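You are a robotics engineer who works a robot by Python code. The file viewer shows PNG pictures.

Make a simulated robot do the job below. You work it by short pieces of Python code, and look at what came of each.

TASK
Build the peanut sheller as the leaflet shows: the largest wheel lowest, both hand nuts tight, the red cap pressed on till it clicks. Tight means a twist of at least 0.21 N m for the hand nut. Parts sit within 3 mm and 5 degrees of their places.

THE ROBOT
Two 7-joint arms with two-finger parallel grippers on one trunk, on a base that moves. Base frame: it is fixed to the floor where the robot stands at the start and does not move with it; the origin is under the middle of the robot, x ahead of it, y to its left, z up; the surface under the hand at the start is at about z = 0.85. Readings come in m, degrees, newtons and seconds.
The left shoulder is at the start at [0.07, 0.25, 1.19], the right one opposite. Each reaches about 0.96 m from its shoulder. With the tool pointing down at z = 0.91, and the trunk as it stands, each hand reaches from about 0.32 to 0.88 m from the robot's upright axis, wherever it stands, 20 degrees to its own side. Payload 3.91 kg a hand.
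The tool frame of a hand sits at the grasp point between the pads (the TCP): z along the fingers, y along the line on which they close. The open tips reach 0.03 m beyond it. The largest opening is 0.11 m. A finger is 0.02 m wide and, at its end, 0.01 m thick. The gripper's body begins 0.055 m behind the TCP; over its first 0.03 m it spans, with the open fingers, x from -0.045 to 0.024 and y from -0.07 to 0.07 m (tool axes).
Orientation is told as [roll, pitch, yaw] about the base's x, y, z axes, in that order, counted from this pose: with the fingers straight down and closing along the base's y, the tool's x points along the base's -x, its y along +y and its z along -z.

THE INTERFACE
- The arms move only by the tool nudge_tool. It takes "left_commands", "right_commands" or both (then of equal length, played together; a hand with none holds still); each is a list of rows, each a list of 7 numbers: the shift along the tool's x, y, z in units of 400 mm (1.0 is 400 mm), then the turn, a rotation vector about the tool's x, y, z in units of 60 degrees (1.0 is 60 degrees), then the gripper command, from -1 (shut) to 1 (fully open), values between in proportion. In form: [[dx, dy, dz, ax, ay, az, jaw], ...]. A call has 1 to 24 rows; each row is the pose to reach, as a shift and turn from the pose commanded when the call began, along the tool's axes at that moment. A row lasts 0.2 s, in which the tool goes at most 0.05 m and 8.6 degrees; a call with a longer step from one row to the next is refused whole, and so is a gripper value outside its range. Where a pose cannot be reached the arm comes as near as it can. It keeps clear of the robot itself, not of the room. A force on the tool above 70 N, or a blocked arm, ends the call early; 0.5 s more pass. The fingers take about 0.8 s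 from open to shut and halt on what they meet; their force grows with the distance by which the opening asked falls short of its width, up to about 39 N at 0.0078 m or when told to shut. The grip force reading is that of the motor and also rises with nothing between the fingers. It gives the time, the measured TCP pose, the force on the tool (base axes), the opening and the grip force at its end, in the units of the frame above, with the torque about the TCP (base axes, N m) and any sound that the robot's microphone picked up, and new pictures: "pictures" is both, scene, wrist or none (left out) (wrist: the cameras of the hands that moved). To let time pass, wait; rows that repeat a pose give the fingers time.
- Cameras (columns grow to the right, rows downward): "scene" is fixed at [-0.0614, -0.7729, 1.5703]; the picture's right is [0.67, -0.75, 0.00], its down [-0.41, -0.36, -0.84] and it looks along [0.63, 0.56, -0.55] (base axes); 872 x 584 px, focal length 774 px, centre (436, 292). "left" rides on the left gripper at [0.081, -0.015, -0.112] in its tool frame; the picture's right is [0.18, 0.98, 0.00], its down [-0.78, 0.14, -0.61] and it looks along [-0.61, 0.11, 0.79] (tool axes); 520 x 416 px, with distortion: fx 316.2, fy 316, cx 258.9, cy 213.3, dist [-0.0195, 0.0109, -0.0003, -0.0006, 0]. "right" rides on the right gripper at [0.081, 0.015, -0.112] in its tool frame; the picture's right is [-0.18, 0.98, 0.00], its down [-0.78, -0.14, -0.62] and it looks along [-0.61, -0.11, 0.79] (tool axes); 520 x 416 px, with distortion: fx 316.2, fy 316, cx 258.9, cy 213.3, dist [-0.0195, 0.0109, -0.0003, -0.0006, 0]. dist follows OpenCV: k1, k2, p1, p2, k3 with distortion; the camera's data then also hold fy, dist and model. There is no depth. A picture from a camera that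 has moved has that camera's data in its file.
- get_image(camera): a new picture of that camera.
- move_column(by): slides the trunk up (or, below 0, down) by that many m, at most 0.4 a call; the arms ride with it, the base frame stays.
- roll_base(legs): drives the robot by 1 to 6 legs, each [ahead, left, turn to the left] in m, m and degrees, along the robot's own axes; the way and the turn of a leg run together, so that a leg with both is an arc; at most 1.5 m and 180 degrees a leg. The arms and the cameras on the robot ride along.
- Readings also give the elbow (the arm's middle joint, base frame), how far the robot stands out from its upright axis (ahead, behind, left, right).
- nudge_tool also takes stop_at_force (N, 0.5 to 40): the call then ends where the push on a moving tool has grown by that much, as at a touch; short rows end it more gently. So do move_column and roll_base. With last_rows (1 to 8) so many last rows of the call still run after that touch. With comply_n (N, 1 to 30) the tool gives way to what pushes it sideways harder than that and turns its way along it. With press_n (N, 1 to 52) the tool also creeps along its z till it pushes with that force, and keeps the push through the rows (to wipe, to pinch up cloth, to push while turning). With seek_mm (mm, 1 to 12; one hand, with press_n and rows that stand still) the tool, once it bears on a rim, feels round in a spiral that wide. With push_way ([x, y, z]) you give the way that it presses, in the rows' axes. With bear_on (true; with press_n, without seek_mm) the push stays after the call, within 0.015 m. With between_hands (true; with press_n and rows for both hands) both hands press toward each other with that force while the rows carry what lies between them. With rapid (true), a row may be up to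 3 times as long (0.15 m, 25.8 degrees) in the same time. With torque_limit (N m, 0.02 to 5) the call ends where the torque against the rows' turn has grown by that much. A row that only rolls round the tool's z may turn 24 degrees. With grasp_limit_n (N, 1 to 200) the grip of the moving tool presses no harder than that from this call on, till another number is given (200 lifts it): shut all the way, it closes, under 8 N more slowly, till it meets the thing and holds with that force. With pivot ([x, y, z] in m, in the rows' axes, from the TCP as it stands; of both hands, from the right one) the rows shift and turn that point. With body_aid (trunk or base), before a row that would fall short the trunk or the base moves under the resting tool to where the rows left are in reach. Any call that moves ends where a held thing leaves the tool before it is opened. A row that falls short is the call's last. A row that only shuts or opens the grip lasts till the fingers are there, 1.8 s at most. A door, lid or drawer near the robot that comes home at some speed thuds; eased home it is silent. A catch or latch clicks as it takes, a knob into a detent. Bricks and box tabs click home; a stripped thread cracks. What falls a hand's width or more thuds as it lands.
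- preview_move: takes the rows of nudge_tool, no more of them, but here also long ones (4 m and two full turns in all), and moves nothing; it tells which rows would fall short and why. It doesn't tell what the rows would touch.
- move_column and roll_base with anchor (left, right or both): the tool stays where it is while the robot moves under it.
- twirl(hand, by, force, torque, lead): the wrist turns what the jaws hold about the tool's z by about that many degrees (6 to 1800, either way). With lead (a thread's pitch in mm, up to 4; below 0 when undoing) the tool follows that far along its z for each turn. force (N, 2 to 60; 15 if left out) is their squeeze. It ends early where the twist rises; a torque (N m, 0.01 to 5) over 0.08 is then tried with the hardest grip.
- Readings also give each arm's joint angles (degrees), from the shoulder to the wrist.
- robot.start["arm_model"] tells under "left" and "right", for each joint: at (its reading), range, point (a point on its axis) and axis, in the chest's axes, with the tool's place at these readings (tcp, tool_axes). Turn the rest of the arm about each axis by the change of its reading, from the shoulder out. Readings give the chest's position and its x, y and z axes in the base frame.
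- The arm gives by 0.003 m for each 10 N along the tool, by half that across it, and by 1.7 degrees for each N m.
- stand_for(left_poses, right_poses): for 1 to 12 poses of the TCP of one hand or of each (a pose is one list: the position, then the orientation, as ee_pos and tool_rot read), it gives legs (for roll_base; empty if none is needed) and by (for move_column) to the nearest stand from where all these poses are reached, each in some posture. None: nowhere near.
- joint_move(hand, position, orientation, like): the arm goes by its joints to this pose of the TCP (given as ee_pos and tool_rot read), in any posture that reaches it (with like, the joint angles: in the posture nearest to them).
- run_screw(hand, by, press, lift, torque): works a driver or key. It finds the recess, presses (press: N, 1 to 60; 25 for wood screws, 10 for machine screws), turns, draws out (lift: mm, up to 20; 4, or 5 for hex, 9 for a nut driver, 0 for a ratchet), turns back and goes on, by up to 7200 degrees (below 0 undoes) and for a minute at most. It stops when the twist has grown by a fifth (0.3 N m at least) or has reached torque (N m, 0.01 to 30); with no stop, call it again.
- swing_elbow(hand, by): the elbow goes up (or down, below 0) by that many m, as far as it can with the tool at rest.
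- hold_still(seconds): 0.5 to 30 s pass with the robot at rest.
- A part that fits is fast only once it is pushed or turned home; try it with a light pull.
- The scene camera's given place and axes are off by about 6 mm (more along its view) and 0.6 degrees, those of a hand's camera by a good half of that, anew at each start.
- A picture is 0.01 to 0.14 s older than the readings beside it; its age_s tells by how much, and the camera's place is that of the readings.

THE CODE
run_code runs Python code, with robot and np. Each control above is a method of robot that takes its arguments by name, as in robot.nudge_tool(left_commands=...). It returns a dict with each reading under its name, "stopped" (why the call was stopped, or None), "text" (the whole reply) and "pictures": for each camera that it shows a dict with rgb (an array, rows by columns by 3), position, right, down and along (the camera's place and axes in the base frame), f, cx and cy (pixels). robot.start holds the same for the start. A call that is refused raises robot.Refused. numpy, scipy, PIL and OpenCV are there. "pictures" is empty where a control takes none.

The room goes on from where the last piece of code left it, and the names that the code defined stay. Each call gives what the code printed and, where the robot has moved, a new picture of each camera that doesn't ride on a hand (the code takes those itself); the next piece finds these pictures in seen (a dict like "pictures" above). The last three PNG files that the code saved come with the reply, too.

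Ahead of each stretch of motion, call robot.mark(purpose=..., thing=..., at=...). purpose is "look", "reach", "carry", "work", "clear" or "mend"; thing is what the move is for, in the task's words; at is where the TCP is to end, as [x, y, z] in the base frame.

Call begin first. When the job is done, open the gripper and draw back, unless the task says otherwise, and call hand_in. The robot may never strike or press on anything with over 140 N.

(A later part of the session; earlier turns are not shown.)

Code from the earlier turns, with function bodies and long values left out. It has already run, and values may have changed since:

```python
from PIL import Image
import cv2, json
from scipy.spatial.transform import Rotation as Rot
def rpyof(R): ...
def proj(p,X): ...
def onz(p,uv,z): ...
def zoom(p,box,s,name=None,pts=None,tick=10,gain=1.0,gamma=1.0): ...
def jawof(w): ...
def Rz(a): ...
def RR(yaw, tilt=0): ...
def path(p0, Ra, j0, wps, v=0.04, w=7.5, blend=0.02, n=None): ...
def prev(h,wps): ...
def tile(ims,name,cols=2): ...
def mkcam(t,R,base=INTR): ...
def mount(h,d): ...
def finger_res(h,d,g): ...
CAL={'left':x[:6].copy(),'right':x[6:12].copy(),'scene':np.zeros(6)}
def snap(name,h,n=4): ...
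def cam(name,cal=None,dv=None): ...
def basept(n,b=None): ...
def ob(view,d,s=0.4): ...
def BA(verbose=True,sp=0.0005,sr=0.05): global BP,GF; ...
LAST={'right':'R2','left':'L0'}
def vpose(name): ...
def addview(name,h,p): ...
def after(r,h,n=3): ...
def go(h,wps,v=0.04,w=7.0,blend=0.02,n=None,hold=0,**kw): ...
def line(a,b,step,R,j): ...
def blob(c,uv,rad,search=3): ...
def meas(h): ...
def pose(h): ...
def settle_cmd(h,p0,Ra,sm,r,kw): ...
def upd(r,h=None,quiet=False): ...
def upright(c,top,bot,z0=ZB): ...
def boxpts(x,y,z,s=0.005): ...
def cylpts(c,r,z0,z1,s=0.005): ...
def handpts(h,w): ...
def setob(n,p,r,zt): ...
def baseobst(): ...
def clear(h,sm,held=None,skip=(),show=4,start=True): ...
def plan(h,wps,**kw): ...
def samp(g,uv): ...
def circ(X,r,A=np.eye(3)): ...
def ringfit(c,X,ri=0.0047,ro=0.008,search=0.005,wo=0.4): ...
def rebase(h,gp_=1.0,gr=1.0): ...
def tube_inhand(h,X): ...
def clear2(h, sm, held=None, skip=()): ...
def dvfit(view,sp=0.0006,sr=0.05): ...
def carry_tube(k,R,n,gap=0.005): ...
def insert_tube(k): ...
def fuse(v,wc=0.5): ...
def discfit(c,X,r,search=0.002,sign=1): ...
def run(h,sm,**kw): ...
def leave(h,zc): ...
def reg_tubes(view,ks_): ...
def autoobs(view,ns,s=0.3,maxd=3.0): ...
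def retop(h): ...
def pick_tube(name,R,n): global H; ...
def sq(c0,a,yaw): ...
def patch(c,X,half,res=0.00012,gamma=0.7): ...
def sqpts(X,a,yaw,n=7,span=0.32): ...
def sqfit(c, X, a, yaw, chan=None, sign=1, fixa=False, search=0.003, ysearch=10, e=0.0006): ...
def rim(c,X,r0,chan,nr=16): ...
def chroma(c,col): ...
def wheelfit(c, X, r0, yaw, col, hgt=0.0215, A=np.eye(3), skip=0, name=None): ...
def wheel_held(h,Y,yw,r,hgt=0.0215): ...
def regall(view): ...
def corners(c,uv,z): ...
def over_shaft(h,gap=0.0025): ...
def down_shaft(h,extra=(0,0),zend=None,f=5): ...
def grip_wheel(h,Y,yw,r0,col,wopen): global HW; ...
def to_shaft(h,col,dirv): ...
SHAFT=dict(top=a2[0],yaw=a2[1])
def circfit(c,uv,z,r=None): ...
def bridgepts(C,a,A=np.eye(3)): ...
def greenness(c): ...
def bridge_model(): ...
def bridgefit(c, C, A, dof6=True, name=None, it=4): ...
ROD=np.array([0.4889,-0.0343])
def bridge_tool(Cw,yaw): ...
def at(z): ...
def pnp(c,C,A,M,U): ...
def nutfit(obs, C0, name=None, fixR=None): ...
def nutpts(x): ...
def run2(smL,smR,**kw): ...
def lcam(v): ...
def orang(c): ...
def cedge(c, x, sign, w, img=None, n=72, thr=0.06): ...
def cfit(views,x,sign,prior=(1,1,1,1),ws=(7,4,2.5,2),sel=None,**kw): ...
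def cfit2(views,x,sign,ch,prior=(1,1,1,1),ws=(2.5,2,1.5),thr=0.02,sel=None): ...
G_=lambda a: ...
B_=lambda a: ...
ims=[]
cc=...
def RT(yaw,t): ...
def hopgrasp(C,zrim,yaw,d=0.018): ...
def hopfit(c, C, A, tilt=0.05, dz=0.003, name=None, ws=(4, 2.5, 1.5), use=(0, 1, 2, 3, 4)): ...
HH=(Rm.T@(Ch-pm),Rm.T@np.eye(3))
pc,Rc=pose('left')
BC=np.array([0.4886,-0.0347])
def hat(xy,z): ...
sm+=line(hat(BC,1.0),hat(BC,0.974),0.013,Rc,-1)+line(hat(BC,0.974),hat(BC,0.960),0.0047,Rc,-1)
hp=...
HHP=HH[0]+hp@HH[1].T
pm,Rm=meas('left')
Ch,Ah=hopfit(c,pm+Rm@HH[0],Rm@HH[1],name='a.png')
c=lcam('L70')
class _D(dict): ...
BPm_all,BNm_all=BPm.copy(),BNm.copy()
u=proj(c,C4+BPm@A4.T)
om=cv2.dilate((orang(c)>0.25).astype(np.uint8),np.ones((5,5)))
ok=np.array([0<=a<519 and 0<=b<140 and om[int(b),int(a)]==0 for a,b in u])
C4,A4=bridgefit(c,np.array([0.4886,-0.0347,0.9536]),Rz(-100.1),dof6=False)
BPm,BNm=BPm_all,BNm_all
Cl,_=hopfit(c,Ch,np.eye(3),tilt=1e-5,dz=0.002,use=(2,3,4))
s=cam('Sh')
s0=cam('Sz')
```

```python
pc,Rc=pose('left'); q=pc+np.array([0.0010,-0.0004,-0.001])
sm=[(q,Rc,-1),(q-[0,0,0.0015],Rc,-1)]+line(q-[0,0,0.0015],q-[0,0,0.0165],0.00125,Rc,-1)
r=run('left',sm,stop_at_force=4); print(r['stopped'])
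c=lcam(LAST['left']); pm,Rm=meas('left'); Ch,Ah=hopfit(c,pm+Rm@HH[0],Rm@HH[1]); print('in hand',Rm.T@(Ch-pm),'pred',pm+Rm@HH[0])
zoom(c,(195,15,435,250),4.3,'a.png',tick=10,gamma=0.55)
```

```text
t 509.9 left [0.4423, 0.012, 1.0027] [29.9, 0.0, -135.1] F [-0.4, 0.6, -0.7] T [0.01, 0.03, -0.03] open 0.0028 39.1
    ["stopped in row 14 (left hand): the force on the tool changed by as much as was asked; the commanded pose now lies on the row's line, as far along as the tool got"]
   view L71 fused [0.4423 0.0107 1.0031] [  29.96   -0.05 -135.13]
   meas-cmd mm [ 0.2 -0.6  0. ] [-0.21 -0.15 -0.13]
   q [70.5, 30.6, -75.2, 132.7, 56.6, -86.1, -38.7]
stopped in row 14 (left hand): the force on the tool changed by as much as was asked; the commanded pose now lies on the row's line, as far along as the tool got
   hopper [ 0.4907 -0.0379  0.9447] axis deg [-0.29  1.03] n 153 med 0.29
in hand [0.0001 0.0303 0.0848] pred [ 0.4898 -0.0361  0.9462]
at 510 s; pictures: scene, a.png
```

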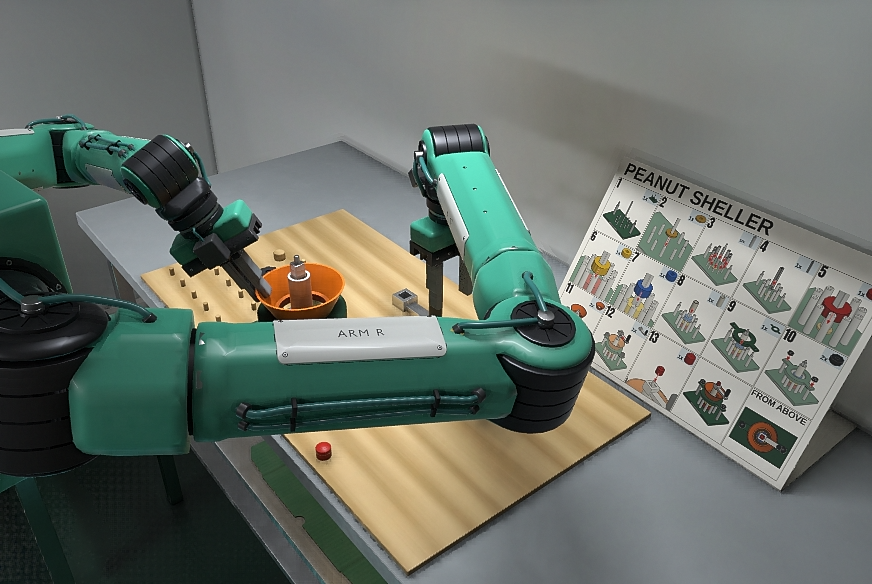

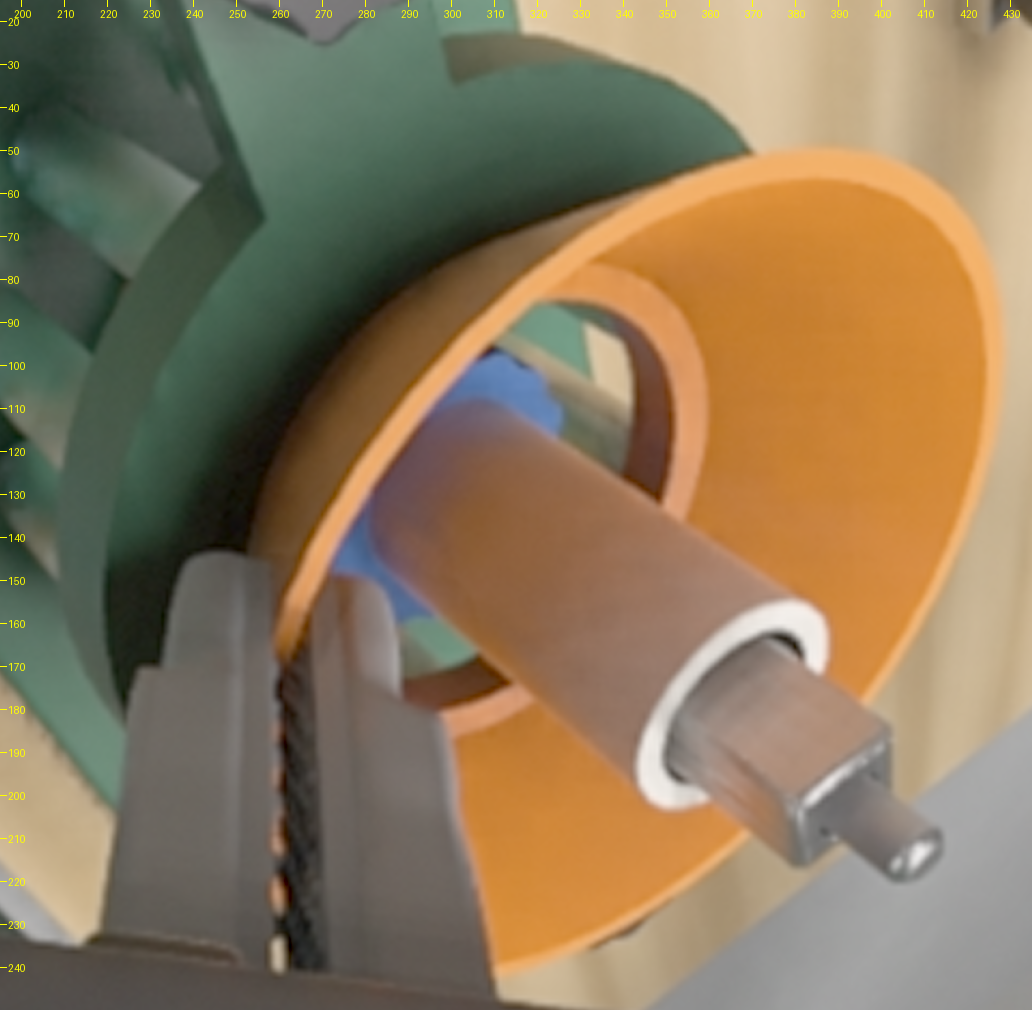

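```python
pc,Rc=pose('left'); q=pc+np.array([0,0,-0.0003]); j=jawof(0.018)
end=np.array([0.37,0.125,1.085])
robot.mark(purpose="clear",thing="hopper",at=[float(v) for v in end])
sm=[(q,Rc,j),(q,Rc,j)]
sm+=path(q,Rc,j,[(q-0.045*Rc[:,2],Rc),(end,Rc,jawof(0.03))],v=0.028,blend=0.012)
setob('hopper',ROD,0.062,0.9925); print(len(sm)); clear('left',sm,skip=('hopper',))
r=run('left',sm)
c=lcam(LAST['left']); Ch,Ah=hopfit(c,np.array([0.489,-0.035,0.9456]),np.eye(3),name='a.png')
ims=[]
for v in ['L34','L38','L52']:
    cc=cam(v); u=proj(cc,np.array([[0.692,-0.06,0.875]]))[0]; print(v,u); ims.append(zoom(cc,(u[0]-75,u[1]-55,u[0]+75,u[1]+55),4.5,tick=20,gamma=0.8))
cc=cam('Sh'); ims.append(zoom(cc,(385,275,460,330),9,tick=10,gamma=0.8)); tile(ims,'b.png')
```

```text
9
   clear: [('bridge', 'finger', np.float64(14.4), 0.0), ('spacer', 'finger', np.float64(16.5), 0.0), ('shaft', 'finger', np.float64(22.0), 0.0), ('tube4', 'finger', np.float64(25.1), 0.0)]
left hand would fall short: row 7, 8, 9 (row 7: joint 4 at its end (1 is at the shoulder); short by 0.01 m and 0.0 degrees; the last pose is in reach with the trunk moved by -0.1 m; with body_aid the robot looks for a place from which the rows are in reach)
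Traceback (most recent call last):
  File "code120", line 7, in <module>
    r=run('left',sm)
  File "code39", line 5, in run
    if t!='every row is in reach': print(t); assert kw.pop('force',False)
                                                    ~~~~~~^^^^^^^^^^^^^^^
AssertionError
at 510 s; pictures: scene
```

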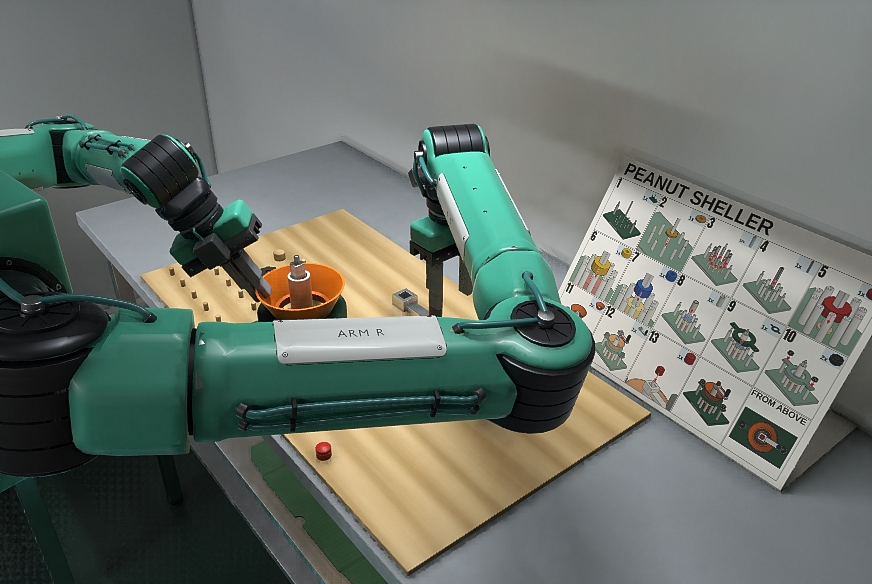

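```python
tL,RL_=mount('left',CAL['left'])
def RP(yaw,t,p): return RT(yaw,t)@Rot.from_euler('y',p,degrees=True).as_matrix()
Xv=np.array([[*ROD,1.01],[*ROD,1.04],[*ROD,1.07]])
HR=np.concatenate(list(handpts('right',0.046).values()))
RHs=np.concatenate([np.array([*ROD,z])+HR[::5]@RR(y,0).T for y,z in((-98,1.045),(-98,1.11),(-98,1.08))])
HLp=np.concatenate(list(handpts('left',0.03).values()))[::5]
from scipy.spatial import cKDTree
T_=cKDTree(RHs); out=[]
for yw in(-135,-120):
  for t in(30,20,10):
    for p in(0,-10,10,-20,20):
      Rq=RP(yw,t,p)
      for x in(0.41,0.44,0.47):
        for y in(0.11,0.14,0.17):
          for z in(1.04,1.07,1.1):
            P=np.array([x,y,z]); cc=mkcam(P+Rq@tL,Rq@RL_); u=proj(cc,Xv)
            if not((u[:,0]>345)&(u[:,0]<500)&(u[:,1]>15)&(u[:,1]<195+0.11*u[:,0])).all(): continue
            d=T_.query(P+HLp@Rq.T)[0].min()
            if d<0.055: continue
            out.append((np.linalg.norm(P-pc)+0.002*np.degrees(Rot.from_matrix(Rq.T@Rc).magnitude()),yw,t,p,P,round(d,3),u[1].round(),round(np.linalg.norm(cc['position']-Xv[1]),3)))
out.sort(key=lambda o:o[0])
for o in out[:10]: print(o,prev('left',[(o[4],RP(*o[1:4]))])[:40])
```

```text
(np.float64(0.11069292823250444), -135, 30, 0, array([0.41, 0.11, 1.04]), np.float64(0.06), array([417., 209.]), np.float64(0.281)) every row is in reach
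(np.float64(0.12403909570071081), -135, 30, 0, array([0.41, 0.11, 1.07]), np.float64(0.06), array([389., 188.]), np.float64(0.293)) every row is in reach
(np.float64(0.13010190336075694), -135, 30, -10, array([0.41, 0.11, 1.04]), np.float64(0.068), array([422., 190.]), np.float64(0.28)) every row is in reach
(np.float64(0.14344807082896333), -135, 30, -10, array([0.41, 0.11, 1.07]), np.float64(0.068), array([396., 166.]), np.float64(0.29)) every row is in reach
(np.float64(0.14533246394599286), -135, 30, -20, array([0.44, 0.11, 1.04]), np.float64(0.059), array([395., 194.]), np.float64(0.275)) every row is in reach
(np.float64(0.1461335021035532), -120, 30, -20, array([0.41, 0.11, 1.04]), np.float64(0.078), array([387., 204.]), np.float64(0.29)) every row is in reach
(np.float64(0.14910587971412081), -135, 30, 0, array([0.41, 0.14, 1.07]), np.float64(0.088), array([394., 204.]), np.float64(0.319)) every row is in reach
(np.float64(0.15009738219883623), -135, 30, -20, array([0.41, 0.11, 1.04]), np.float64(0.077), array([429., 170.]), np.float64(0.277)) every row is in reach
(np.float64(0.15128516682058205), -135, 20, -10, array([0.41, 0.11, 1.07]), np.float64(0.055), array([422., 187.]), np.float64(0.283)) every row is in reach
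(np.float64(0.15450608927287948), -135, 20, -20, array([0.41, 0.11, 1.04]), np.float64(0.065), array([452., 199.]), np.float64(0.27)) every row is in reach
at 510 s; pictures: scene
```

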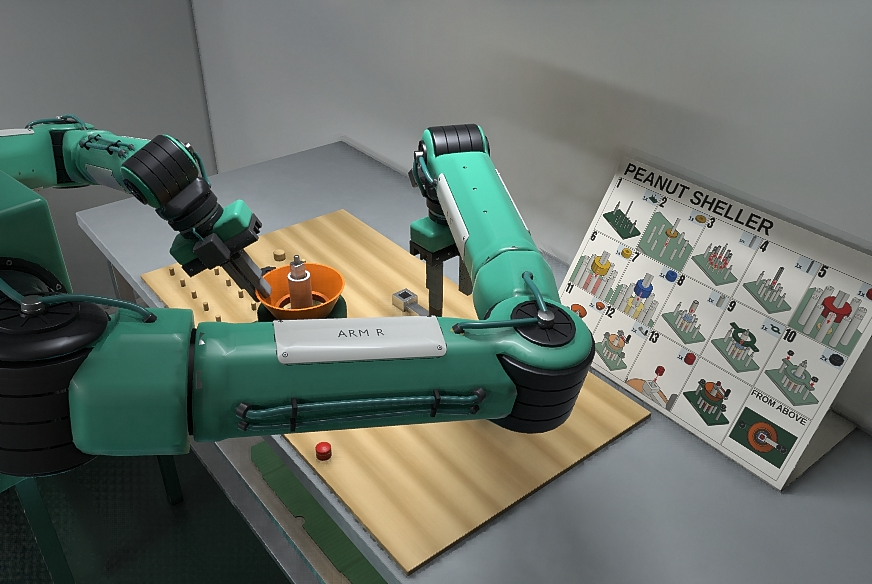

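```python
end=np.array([0.412,0.125,1.045]); Re=RP(-135,30,-15)
robot.mark(purpose="clear",thing="hopper",at=[float(v) for v in end])
sm=[(q,Rc,j),(q,Rc,j)]
sm+=path(q,Rc,j,[(q-0.042*Rc[:,2],Rc),(end,Re,jawof(0.03))],v=0.028,blend=0.012)
print(len(sm)); clear('left',sm,skip=('hopper',))
r=run('left',sm)
c=lcam(LAST['left']); Ch,Ah=hopfit(c,np.array([0.489,-0.035,0.9456]),np.eye(3),name='a.png')
ims=[]
for v in ['L34','L38','L52']:
    cc=cam(v); u=proj(cc,np.array([[0.692,-0.06,0.875]]))[0]; print(v,u); ims.append(zoom(cc,(u[0]-75,u[1]-55,u[0]+75,u[1]+55),4.5,tick=20,gamma=0.8))
cc=cam('Sh'); ims.append(zoom(cc,(385,275,460,330),9,tick=10,gamma=0.8)); tile(ims,'b.png')
Image.fromarray(np.clip(c['rgb'],0,255).astype(np.uint8)).resize((1040,832)).save('c.png')
```

```text
9
   clear: [('bridge', 'finger', np.float64(14.4), 0.0), ('spacer', 'finger', np.float64(16.5), 0.0), ('shaft', 'finger', np.float64(22.0), 0.0), ('tube4', 'finger', np.float64(25.1), 0.0)]
t 513.3 left [0.4096, 0.1256, 1.0437] [30.9, -13.2, -142.4] F [0.3, -0.1, 0.1] T [0.01, 0.01, 0.0] open 0.0298 0.2
   view L72 fused [0.4101 0.1239 1.0433] [  31.05  -13.08 -142.46]
   meas-cmd mm [-1.9 -1.1 -1.7] [-0.22 -0.    0.21]
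   q [65.8, 55.9, -60.6, 139.3, 83.9, -72.6, -59.1]
   hopper [ 0.4897 -0.0362  0.9438] axis deg [-0.02 -0.32] n 145 med 0.25
L34 [ 54.7634 142.3835]
L38 [104.5566  94.9683]
L52 [ 11.4751 189.4194]
at 513 s; pictures: scene, a.png, b.png, c.png
```

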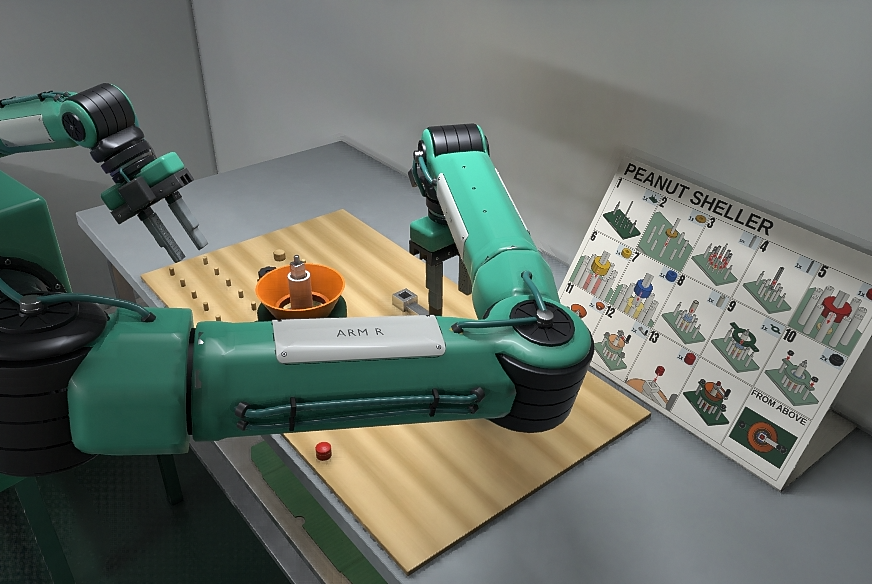

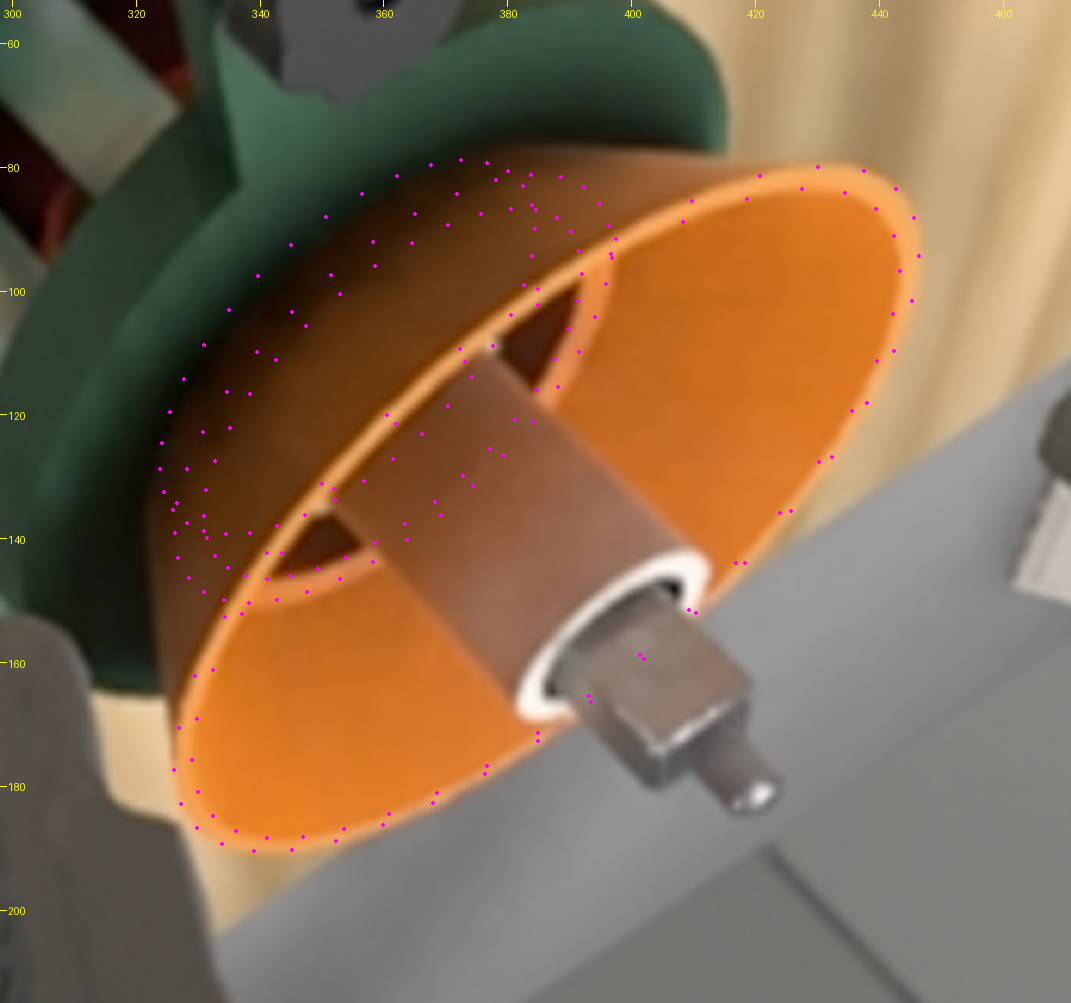

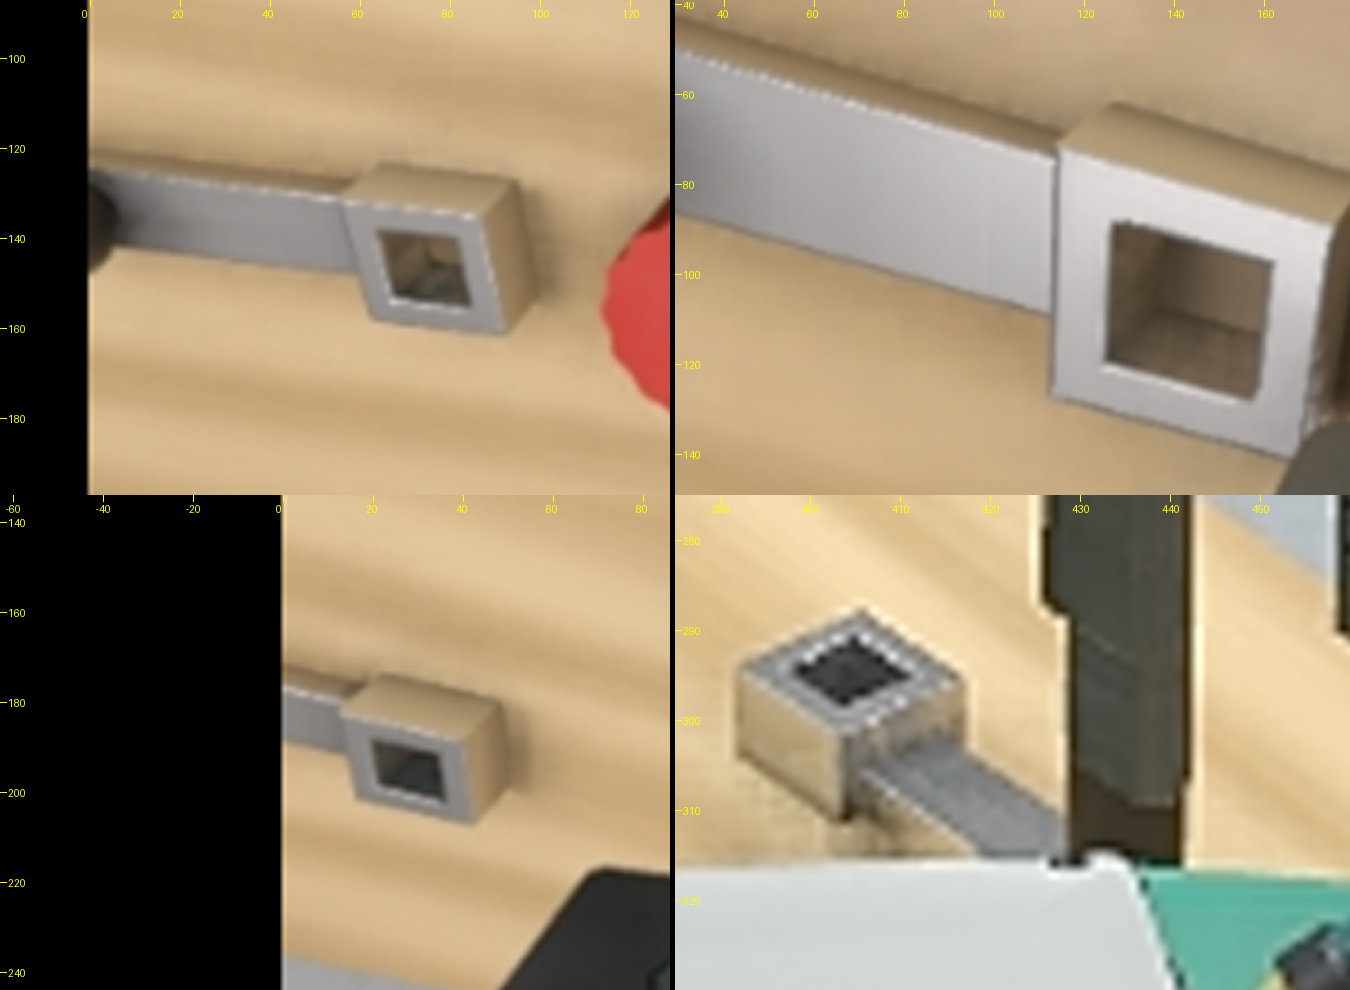

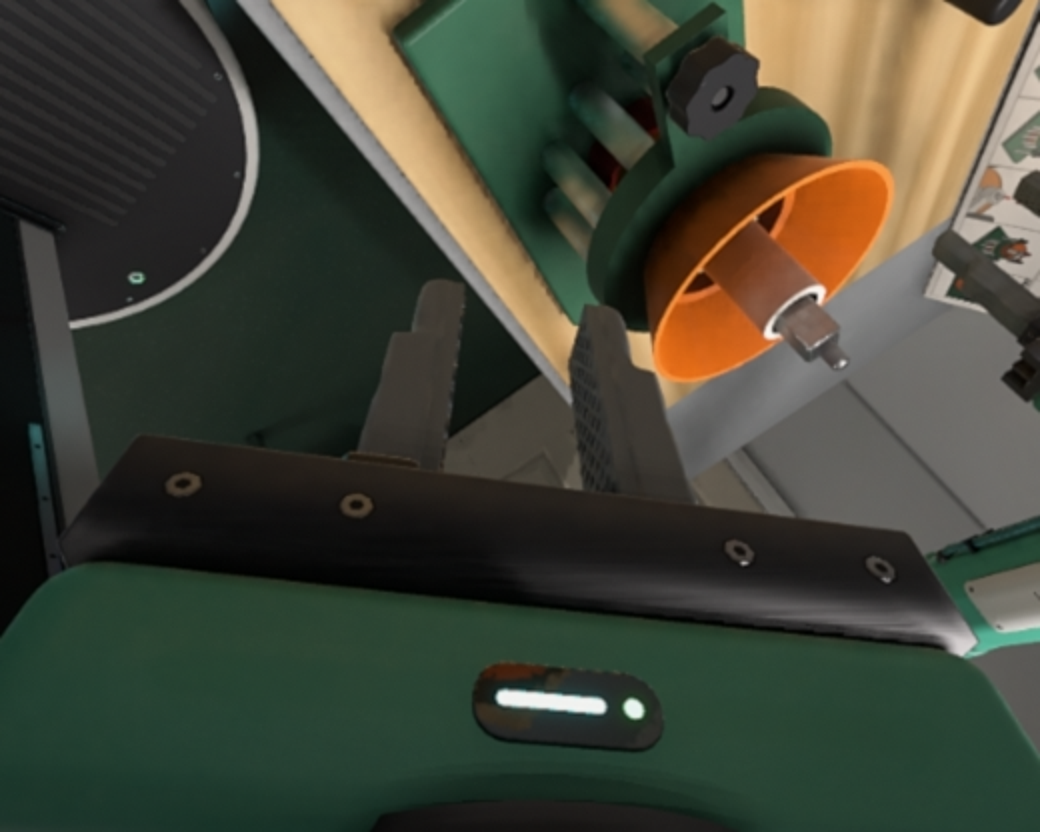

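```python
print(SHAFT)
c=cam('L38')
print(corners(c,[(114.6,71.4),(174.6,89.2),(167.2,140.8),(112.6,127)],0.879))
print(corners(c,[(126.1,87.9),(162.3,97.2),(157.9,128.1),(124.1,119.7)],0.879))
ims=[]
for v in ['R29','L62','L70','L71']:
    cc=cam(v); u=proj(cc,np.array([[*ROD,1.026]]))[0]; ims.append(zoom(cc,(u[0]-36,u[1]-36,u[0]+36,u[1]+36),8,tick=10,gamma=0.7,pts=proj(cc,np.r_[sq([*ROD,1.0275],0.0079,-8.4),sq([*ROD,1.0085],0.0079,-8.4)])))
tile(ims,'a.png')
```

```text
{'top': array([ 0.4883, -0.0342,  1.0285]), 'yaw': -8.409968314899448}
   square [ 0.6945 -0.0397  0.879 ] [29.8 29.1 29.3 29.3] [-8.2 -7.6 -7.8 -6.7]
(array([ 0.6945, -0.0397,  0.879 ]), -7.565014390228592)
   square [ 0.6946 -0.0396  0.879 ] [17.3 17.9 17.5 17.8] [-8.4 -5.7 -8.9 -6.1]
(array([ 0.6946, -0.0396,  0.879 ]), -7.255035759984821)
at 513 s; pictures: a.png
```

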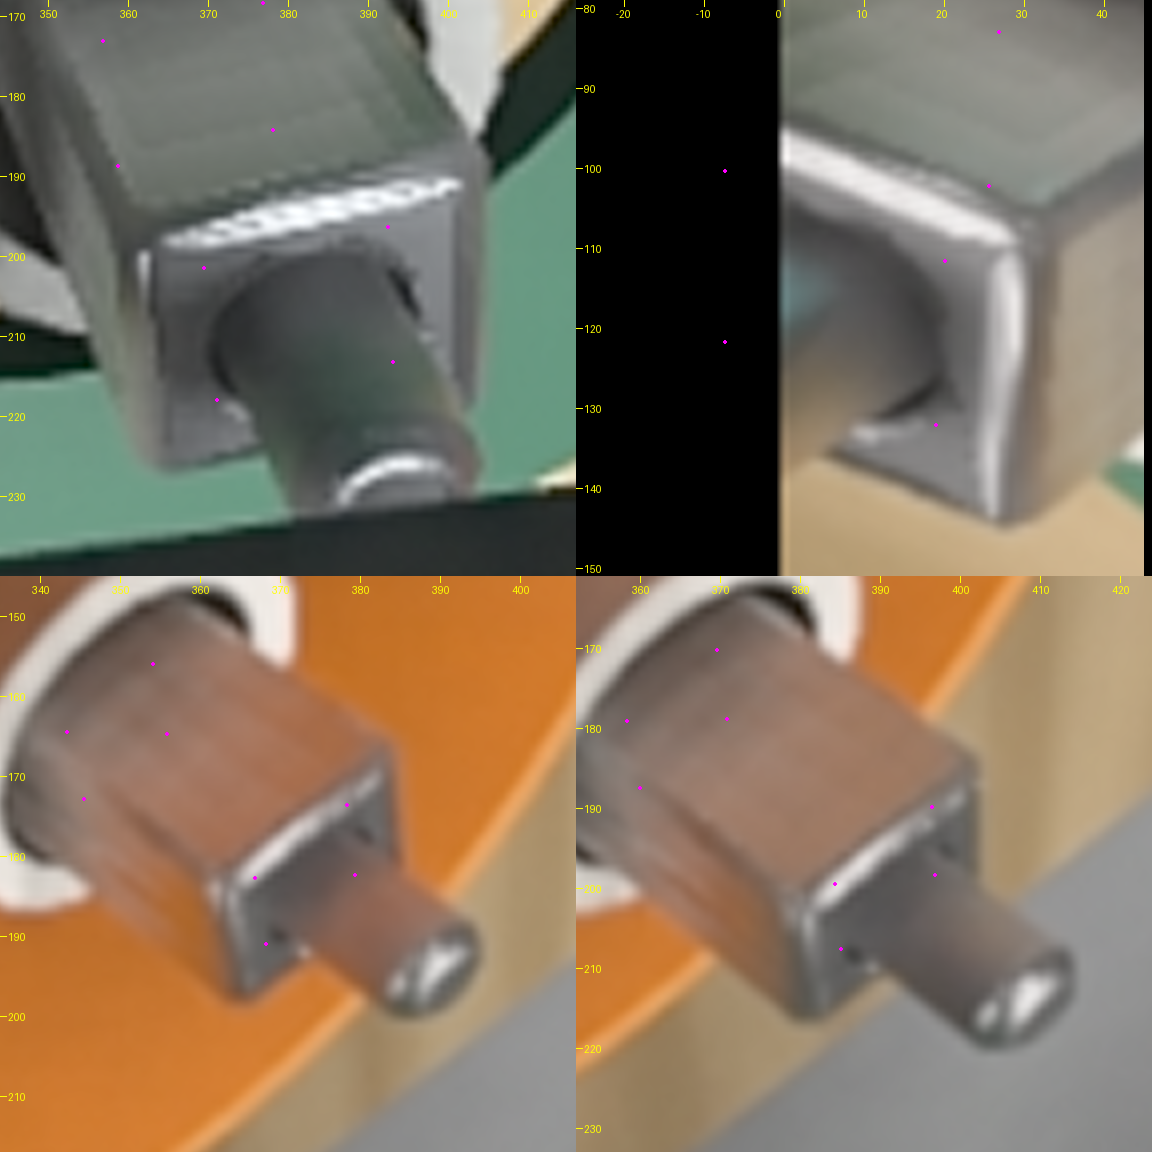

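```python
KC=np.array([0.6945,-0.0397]); Rn=RR(-97.5); pc,Rc=pose('right')
robot.mark(purpose="reach",thing="crank",at=[float(KC[0]),float(KC[1]),0.896])
sm=plan('right',[(np.array([0.688,-0.055,0.985]),Rn,jawof(0.046)),(np.array([*KC,0.935]),Rn)],v=0.032,blend=0.02)+line([*KC,0.935],[*KC,0.919],0.0053,Rn,jawof(0.046))
print(len(sm)); clear('right',sm)
r=run('right',sm)
c=cam(LAST['right']); u=proj(c,np.array([[*KC,0.879]]))[0]
zoom(c,(u[0]-65,u[1]-55,u[0]+65,u[1]+65),8,'a.png',tick=10,gamma=0.8,pts=proj(c,np.r_[sq([*KC,0.879],0.0294,-7.5),sq([*KC,0.879],0.0176,-7.5)]))
```

```text
12
   clear: [('crankhub', 'finger', np.float64(9.5), 0.96), ('crankgrip', 'finger', np.float64(52.6), 0.67), ('hopper', 'body', np.float64(72.2), 0.75), ('bridge', 'body', np.float64(74.9), 0.96)]
t 516.7 right [0.6957, -0.0409, 0.9192] [0.2, 0.2, -97.2] F [0.2, -0.7, -1.1] T [0.02, 0.01, 0.01] open 0.0456 0.0
   view R41 fused [ 0.6951 -0.0399  0.92  ] [  0.26   0.18 -97.23]
   meas-cmd mm [ 0.6 -0.2  1. ] [ 0.15 -0.28  0.27]
   q [77.6, 14.0, -81.1, 68.6, -103.7, 90.5, -29.2]
at 517 s; pictures: scene, a.png
```

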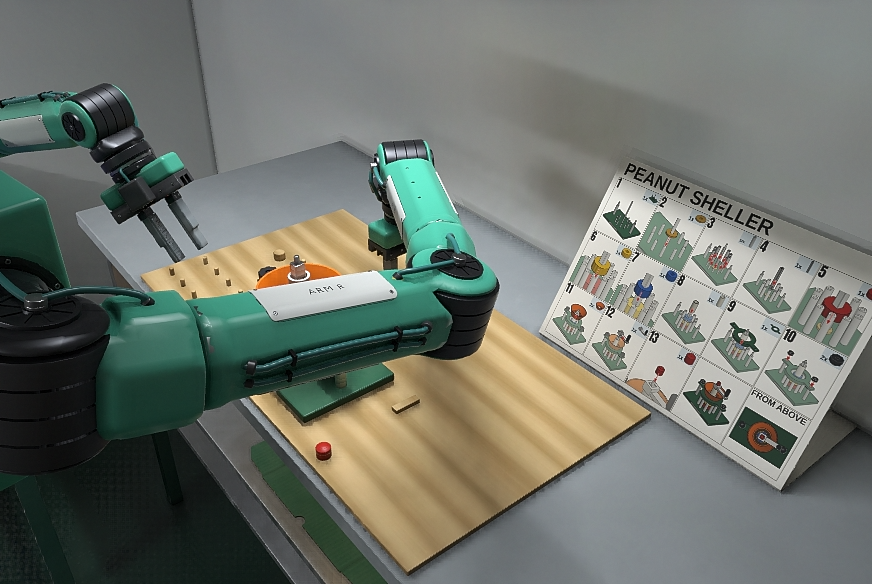

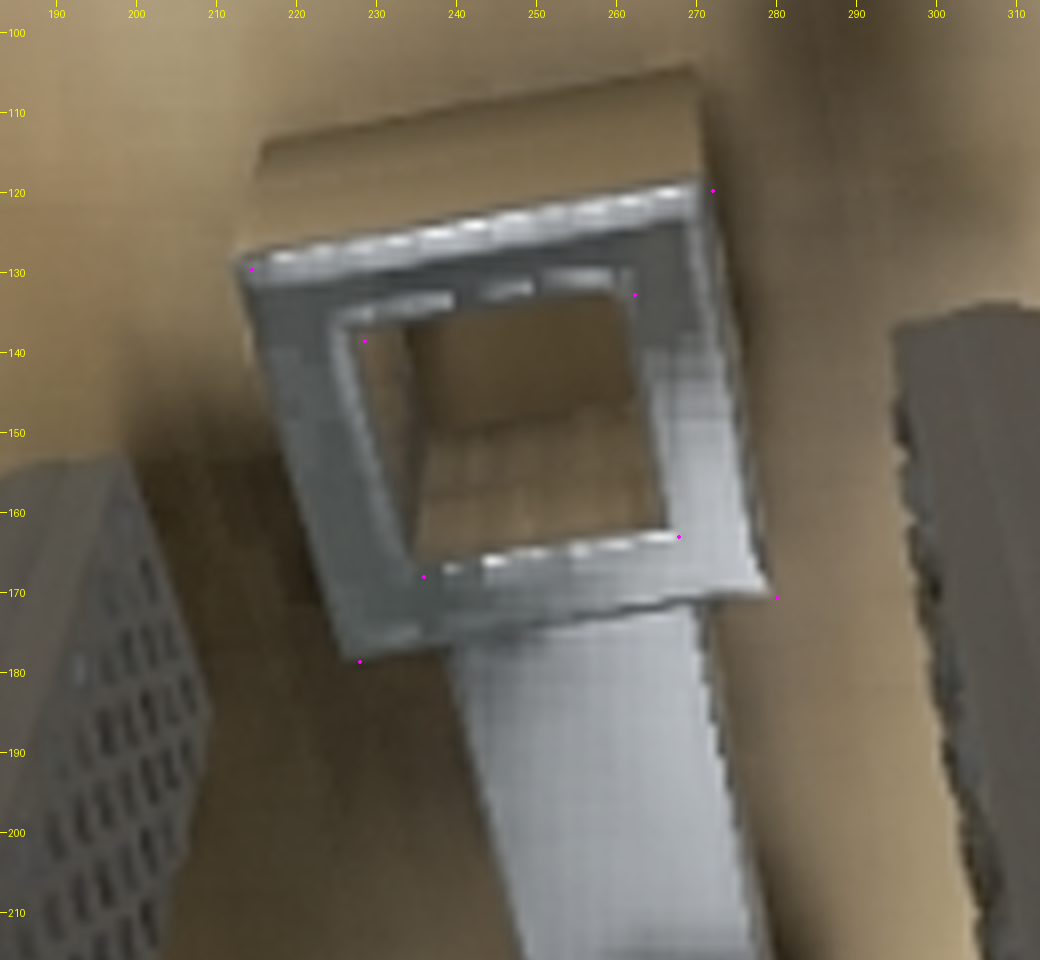

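```python
c=cam('R41')
Xo,yo=corners(c,[(212.3,128.3),(271,117.8),(279.5,170),(226,178.7)],0.879)
Xi,yi=corners(c,[(226.6,137),(261.3,131.8),(267,162.2),(234.5,167.3)],0.879)
for uv,k in(((216,113.8),0),((269.5,104),1)):
    X=onz(c,np.array([[(212.3,128.3),(271,117.8)][k]]),0.879).ravel(); zs=np.arange(0.85,0.879,0.0002); print(min((np.linalg.norm(proj(c,np.array([[*X[:2],z]]))[0]-uv),z) for z in zs))
Xk=(Xo+Xi)/2; g=np.array([Xk[0]-0.0002,Xk[1],0.8955]); Rn=RR((yo+yi)/2-90-0.1)
sm=line(pose('right')[0],g,0.0047,Rn,jawof(0.042))+[(g,Rn,-1)]
r=run('right',sm,grasp_limit_n=200)
c=cam(LAST['right']); u=proj(c,np.array([[*KC,0.879]]))[0]
zoom(c,(u[0]-65,u[1]-60,u[0]+65,u[1]+60),8,'a.png',tick=10,gamma=0.7,pts=proj(c,np.r_[sq(Xk,0.0294,-7.5),sq(Xk,0.0176,-7.5)]))
```

```text
square [ 0.6939 -0.0389  0.879 ] [30.1 29.9 30.  30.2] [-8.  -7.1 -7.2 -7. ]
   square [ 0.694  -0.0389  0.879 ] [18.  17.9 17.7 18. ] [-7.3 -8.6 -7.2 -7.6]
(np.float64(0.3468583275801698), np.float64(0.859199999999999))
(np.float64(0.2487948574133325), np.float64(0.859199999999999))
t 518.9 right [0.6964, -0.0385, 0.8954] [0.1, 0.0, -97.3] F [0.4, -0.9, -0.1] T [-0.03, 0.01, 0.02] open 0.029 38.8
   view R42 fused [ 0.6967 -0.0383  0.8951] [  0.1    0.02 -97.3 ]
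   meas-cmd mm [ 2.9  0.6 -0.4] [ 0.01 -0.1   0.29]
   q [76.0, 13.2, -82.1, 66.9, -104.6, 88.6, -29.8]
at 519 s; pictures: scene, a.png
```

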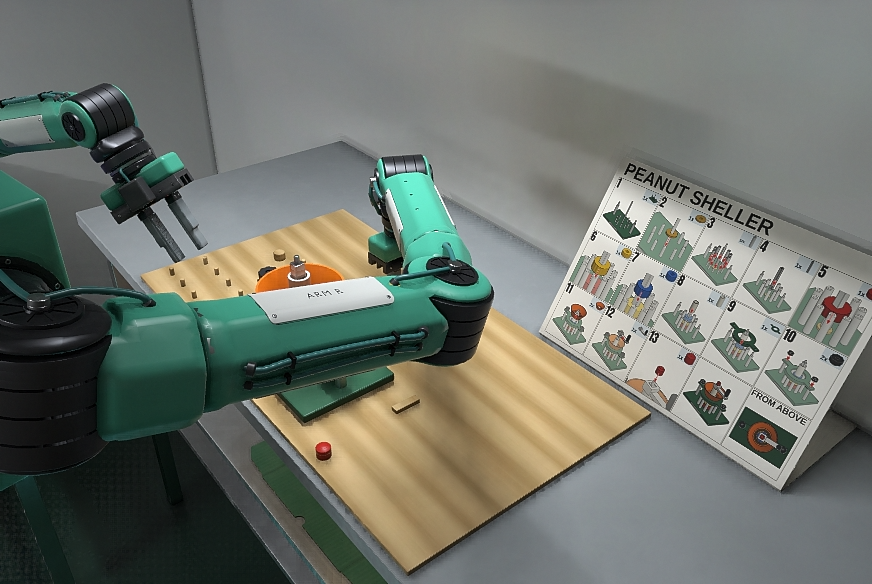

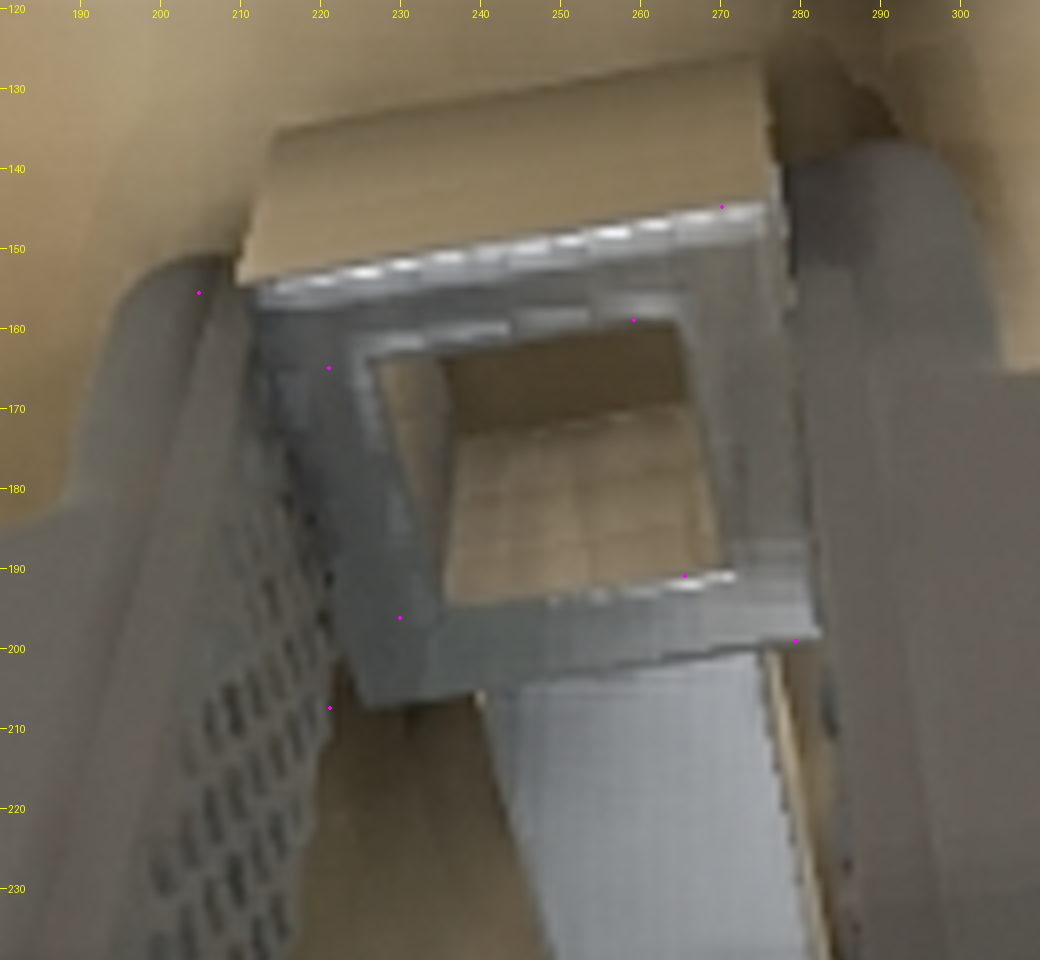

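```python
c=cam('R42'); pm,Rm=meas('right')
Xi,yi=corners(c,[(226.2,164.2),(264.8,158.5),(270.8,189.8),(235.3,194.7)],0.879)
Xo,yo=corners(c,[(209.7,154.3),(276.8,143.5),(282.7,198.7),(225.3,207.5)],0.879)
KH=(Rm.T@((Xi+Xo)/2-pm),Rm.T@Rz((yi+yo)/2)); print(KH[0],(yi+yo)/2-rpyof(Rm)[2])
Rn=RR(-8.4-((yi+yo)/2-rpyof(Rm)[2])-0.2); print(rpyof(Rn))
def kat(xy,z): return np.array([xy[0],xy[1],z])-Rn@KH[0]
SC=np.array([0.4886,-0.0343]); pc,Rc=pose('right'); pc=pc+[0.002,0,0]
robot.mark(purpose="carry",thing="crank",at=[float(v) for v in kat(SC,1.0285)])
sm=line(pc,pc+[0,0,0.014],0.007,Rc,-1)
sm+=path(sm[-1][0],Rc,-1,[(kat([0.68,-0.038],0.98),Rn),(kat([0.585,-0.036],1.075),Rn),(kat(SC,1.08),Rn),(kat(SC,1.068),Rn)],v=0.032,blend=0.014)
sm+=line(kat(SC,1.068),kat(SC,1.0525),0.0032,Rn,-1)
kp=np.r_[boxpts((-.015,.015),(-.015,-.009),(-.02,0),.004),boxpts((-.015,.015),(.009,.015),(-.02,0),.004),boxpts((-.015,-.009),(-.015,.015),(-.02,0),.004),boxpts((.009,.015),(-.015,.015),(-.02,0),.004),boxpts((-.009,.009),(-.085,-.015),(-.012,-.002),.005)]
print(len(sm)); clear('right',sm,held=(KH[0]+kp@KH[1].T,0.029),skip=('crankhub','crankgrip'))
r=run('right',sm)
c=cam(LAST['right']); pm,Rm=meas('right'); Xh=pm+Rm@KH[0]; yk=Rot.from_matrix(Rm@KH[1]).as_euler('xyz',degrees=True)[2]; print(Xh,yk)
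P_=np.r_[sq(Xh,0.03,yk),sq(Xh,0.0178,yk),sq(Xh-[0,0,0.02],0.03,yk)[1:3],circ([*ROD,1.0085],0.0155)[::2],sq([*SC,1.0085],0.0158,-8.4),circ([*ROD,1.0388],0.0035)[::4]]
zoom(c,(185,85,315,215),8,'a.png',tick=10,gamma=0.7,pts=proj(c,P_))
snap('L73','left',4); c=cam('L73'); zoom(c,(365,125,485,245),8,'b.png',tick=10,gamma=0.7,pts=proj(c,np.r_[sq(Xh,0.03,yk),sq(Xh-[0,0,0.02],0.03,yk),sq([*SC,1.0275],0.0158,-8.4),circ([*ROD,1.0085],0.0155)[::2]]))
```

```text
square [ 0.6965 -0.0391  0.879 ] [17.1 17.7 17.1 17.4] [-6.3 -8.2 -7.3 -8.2]
   square [ 0.6961 -0.0392  0.879 ] [30.  30.  29.6 29. ] [ -8.1  -7.6 -10.   -6.9]
[-0.0009 -0.0003  0.0161] 89.4846679801306
[  0.       0.     -98.0847]
19
   clear: [('shaft', 'held', np.float64(2.5), 0.97), ('rod', 'held', np.float64(5.1), 0.92), ('shaft', 'finger', np.float64(9.1), 0.97), ('rod', 'finger', np.float64(10.9), 0.97)]
t 523.2 right [0.4895, -0.0339, 1.0691] [0.3, 0.2, -97.9] F [0.1, -0.3, -1.6] T [0.05, 0.06, 0.0] open 0.029 38.8
   view R43 fused [ 0.4887 -0.0339  1.0689] [  0.24   0.11 -97.85]
   meas-cmd mm [-0.3 -0.4  0.3] [ 0.07 -0.26  0.23]
   q [91.3, 24.5, -80.7, 110.7, -85.8, 98.7, 4.4]
[ 0.4884 -0.0347  1.0528] -8.367175666117236
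at 523 s; pictures: scene, a.png, b.png
```

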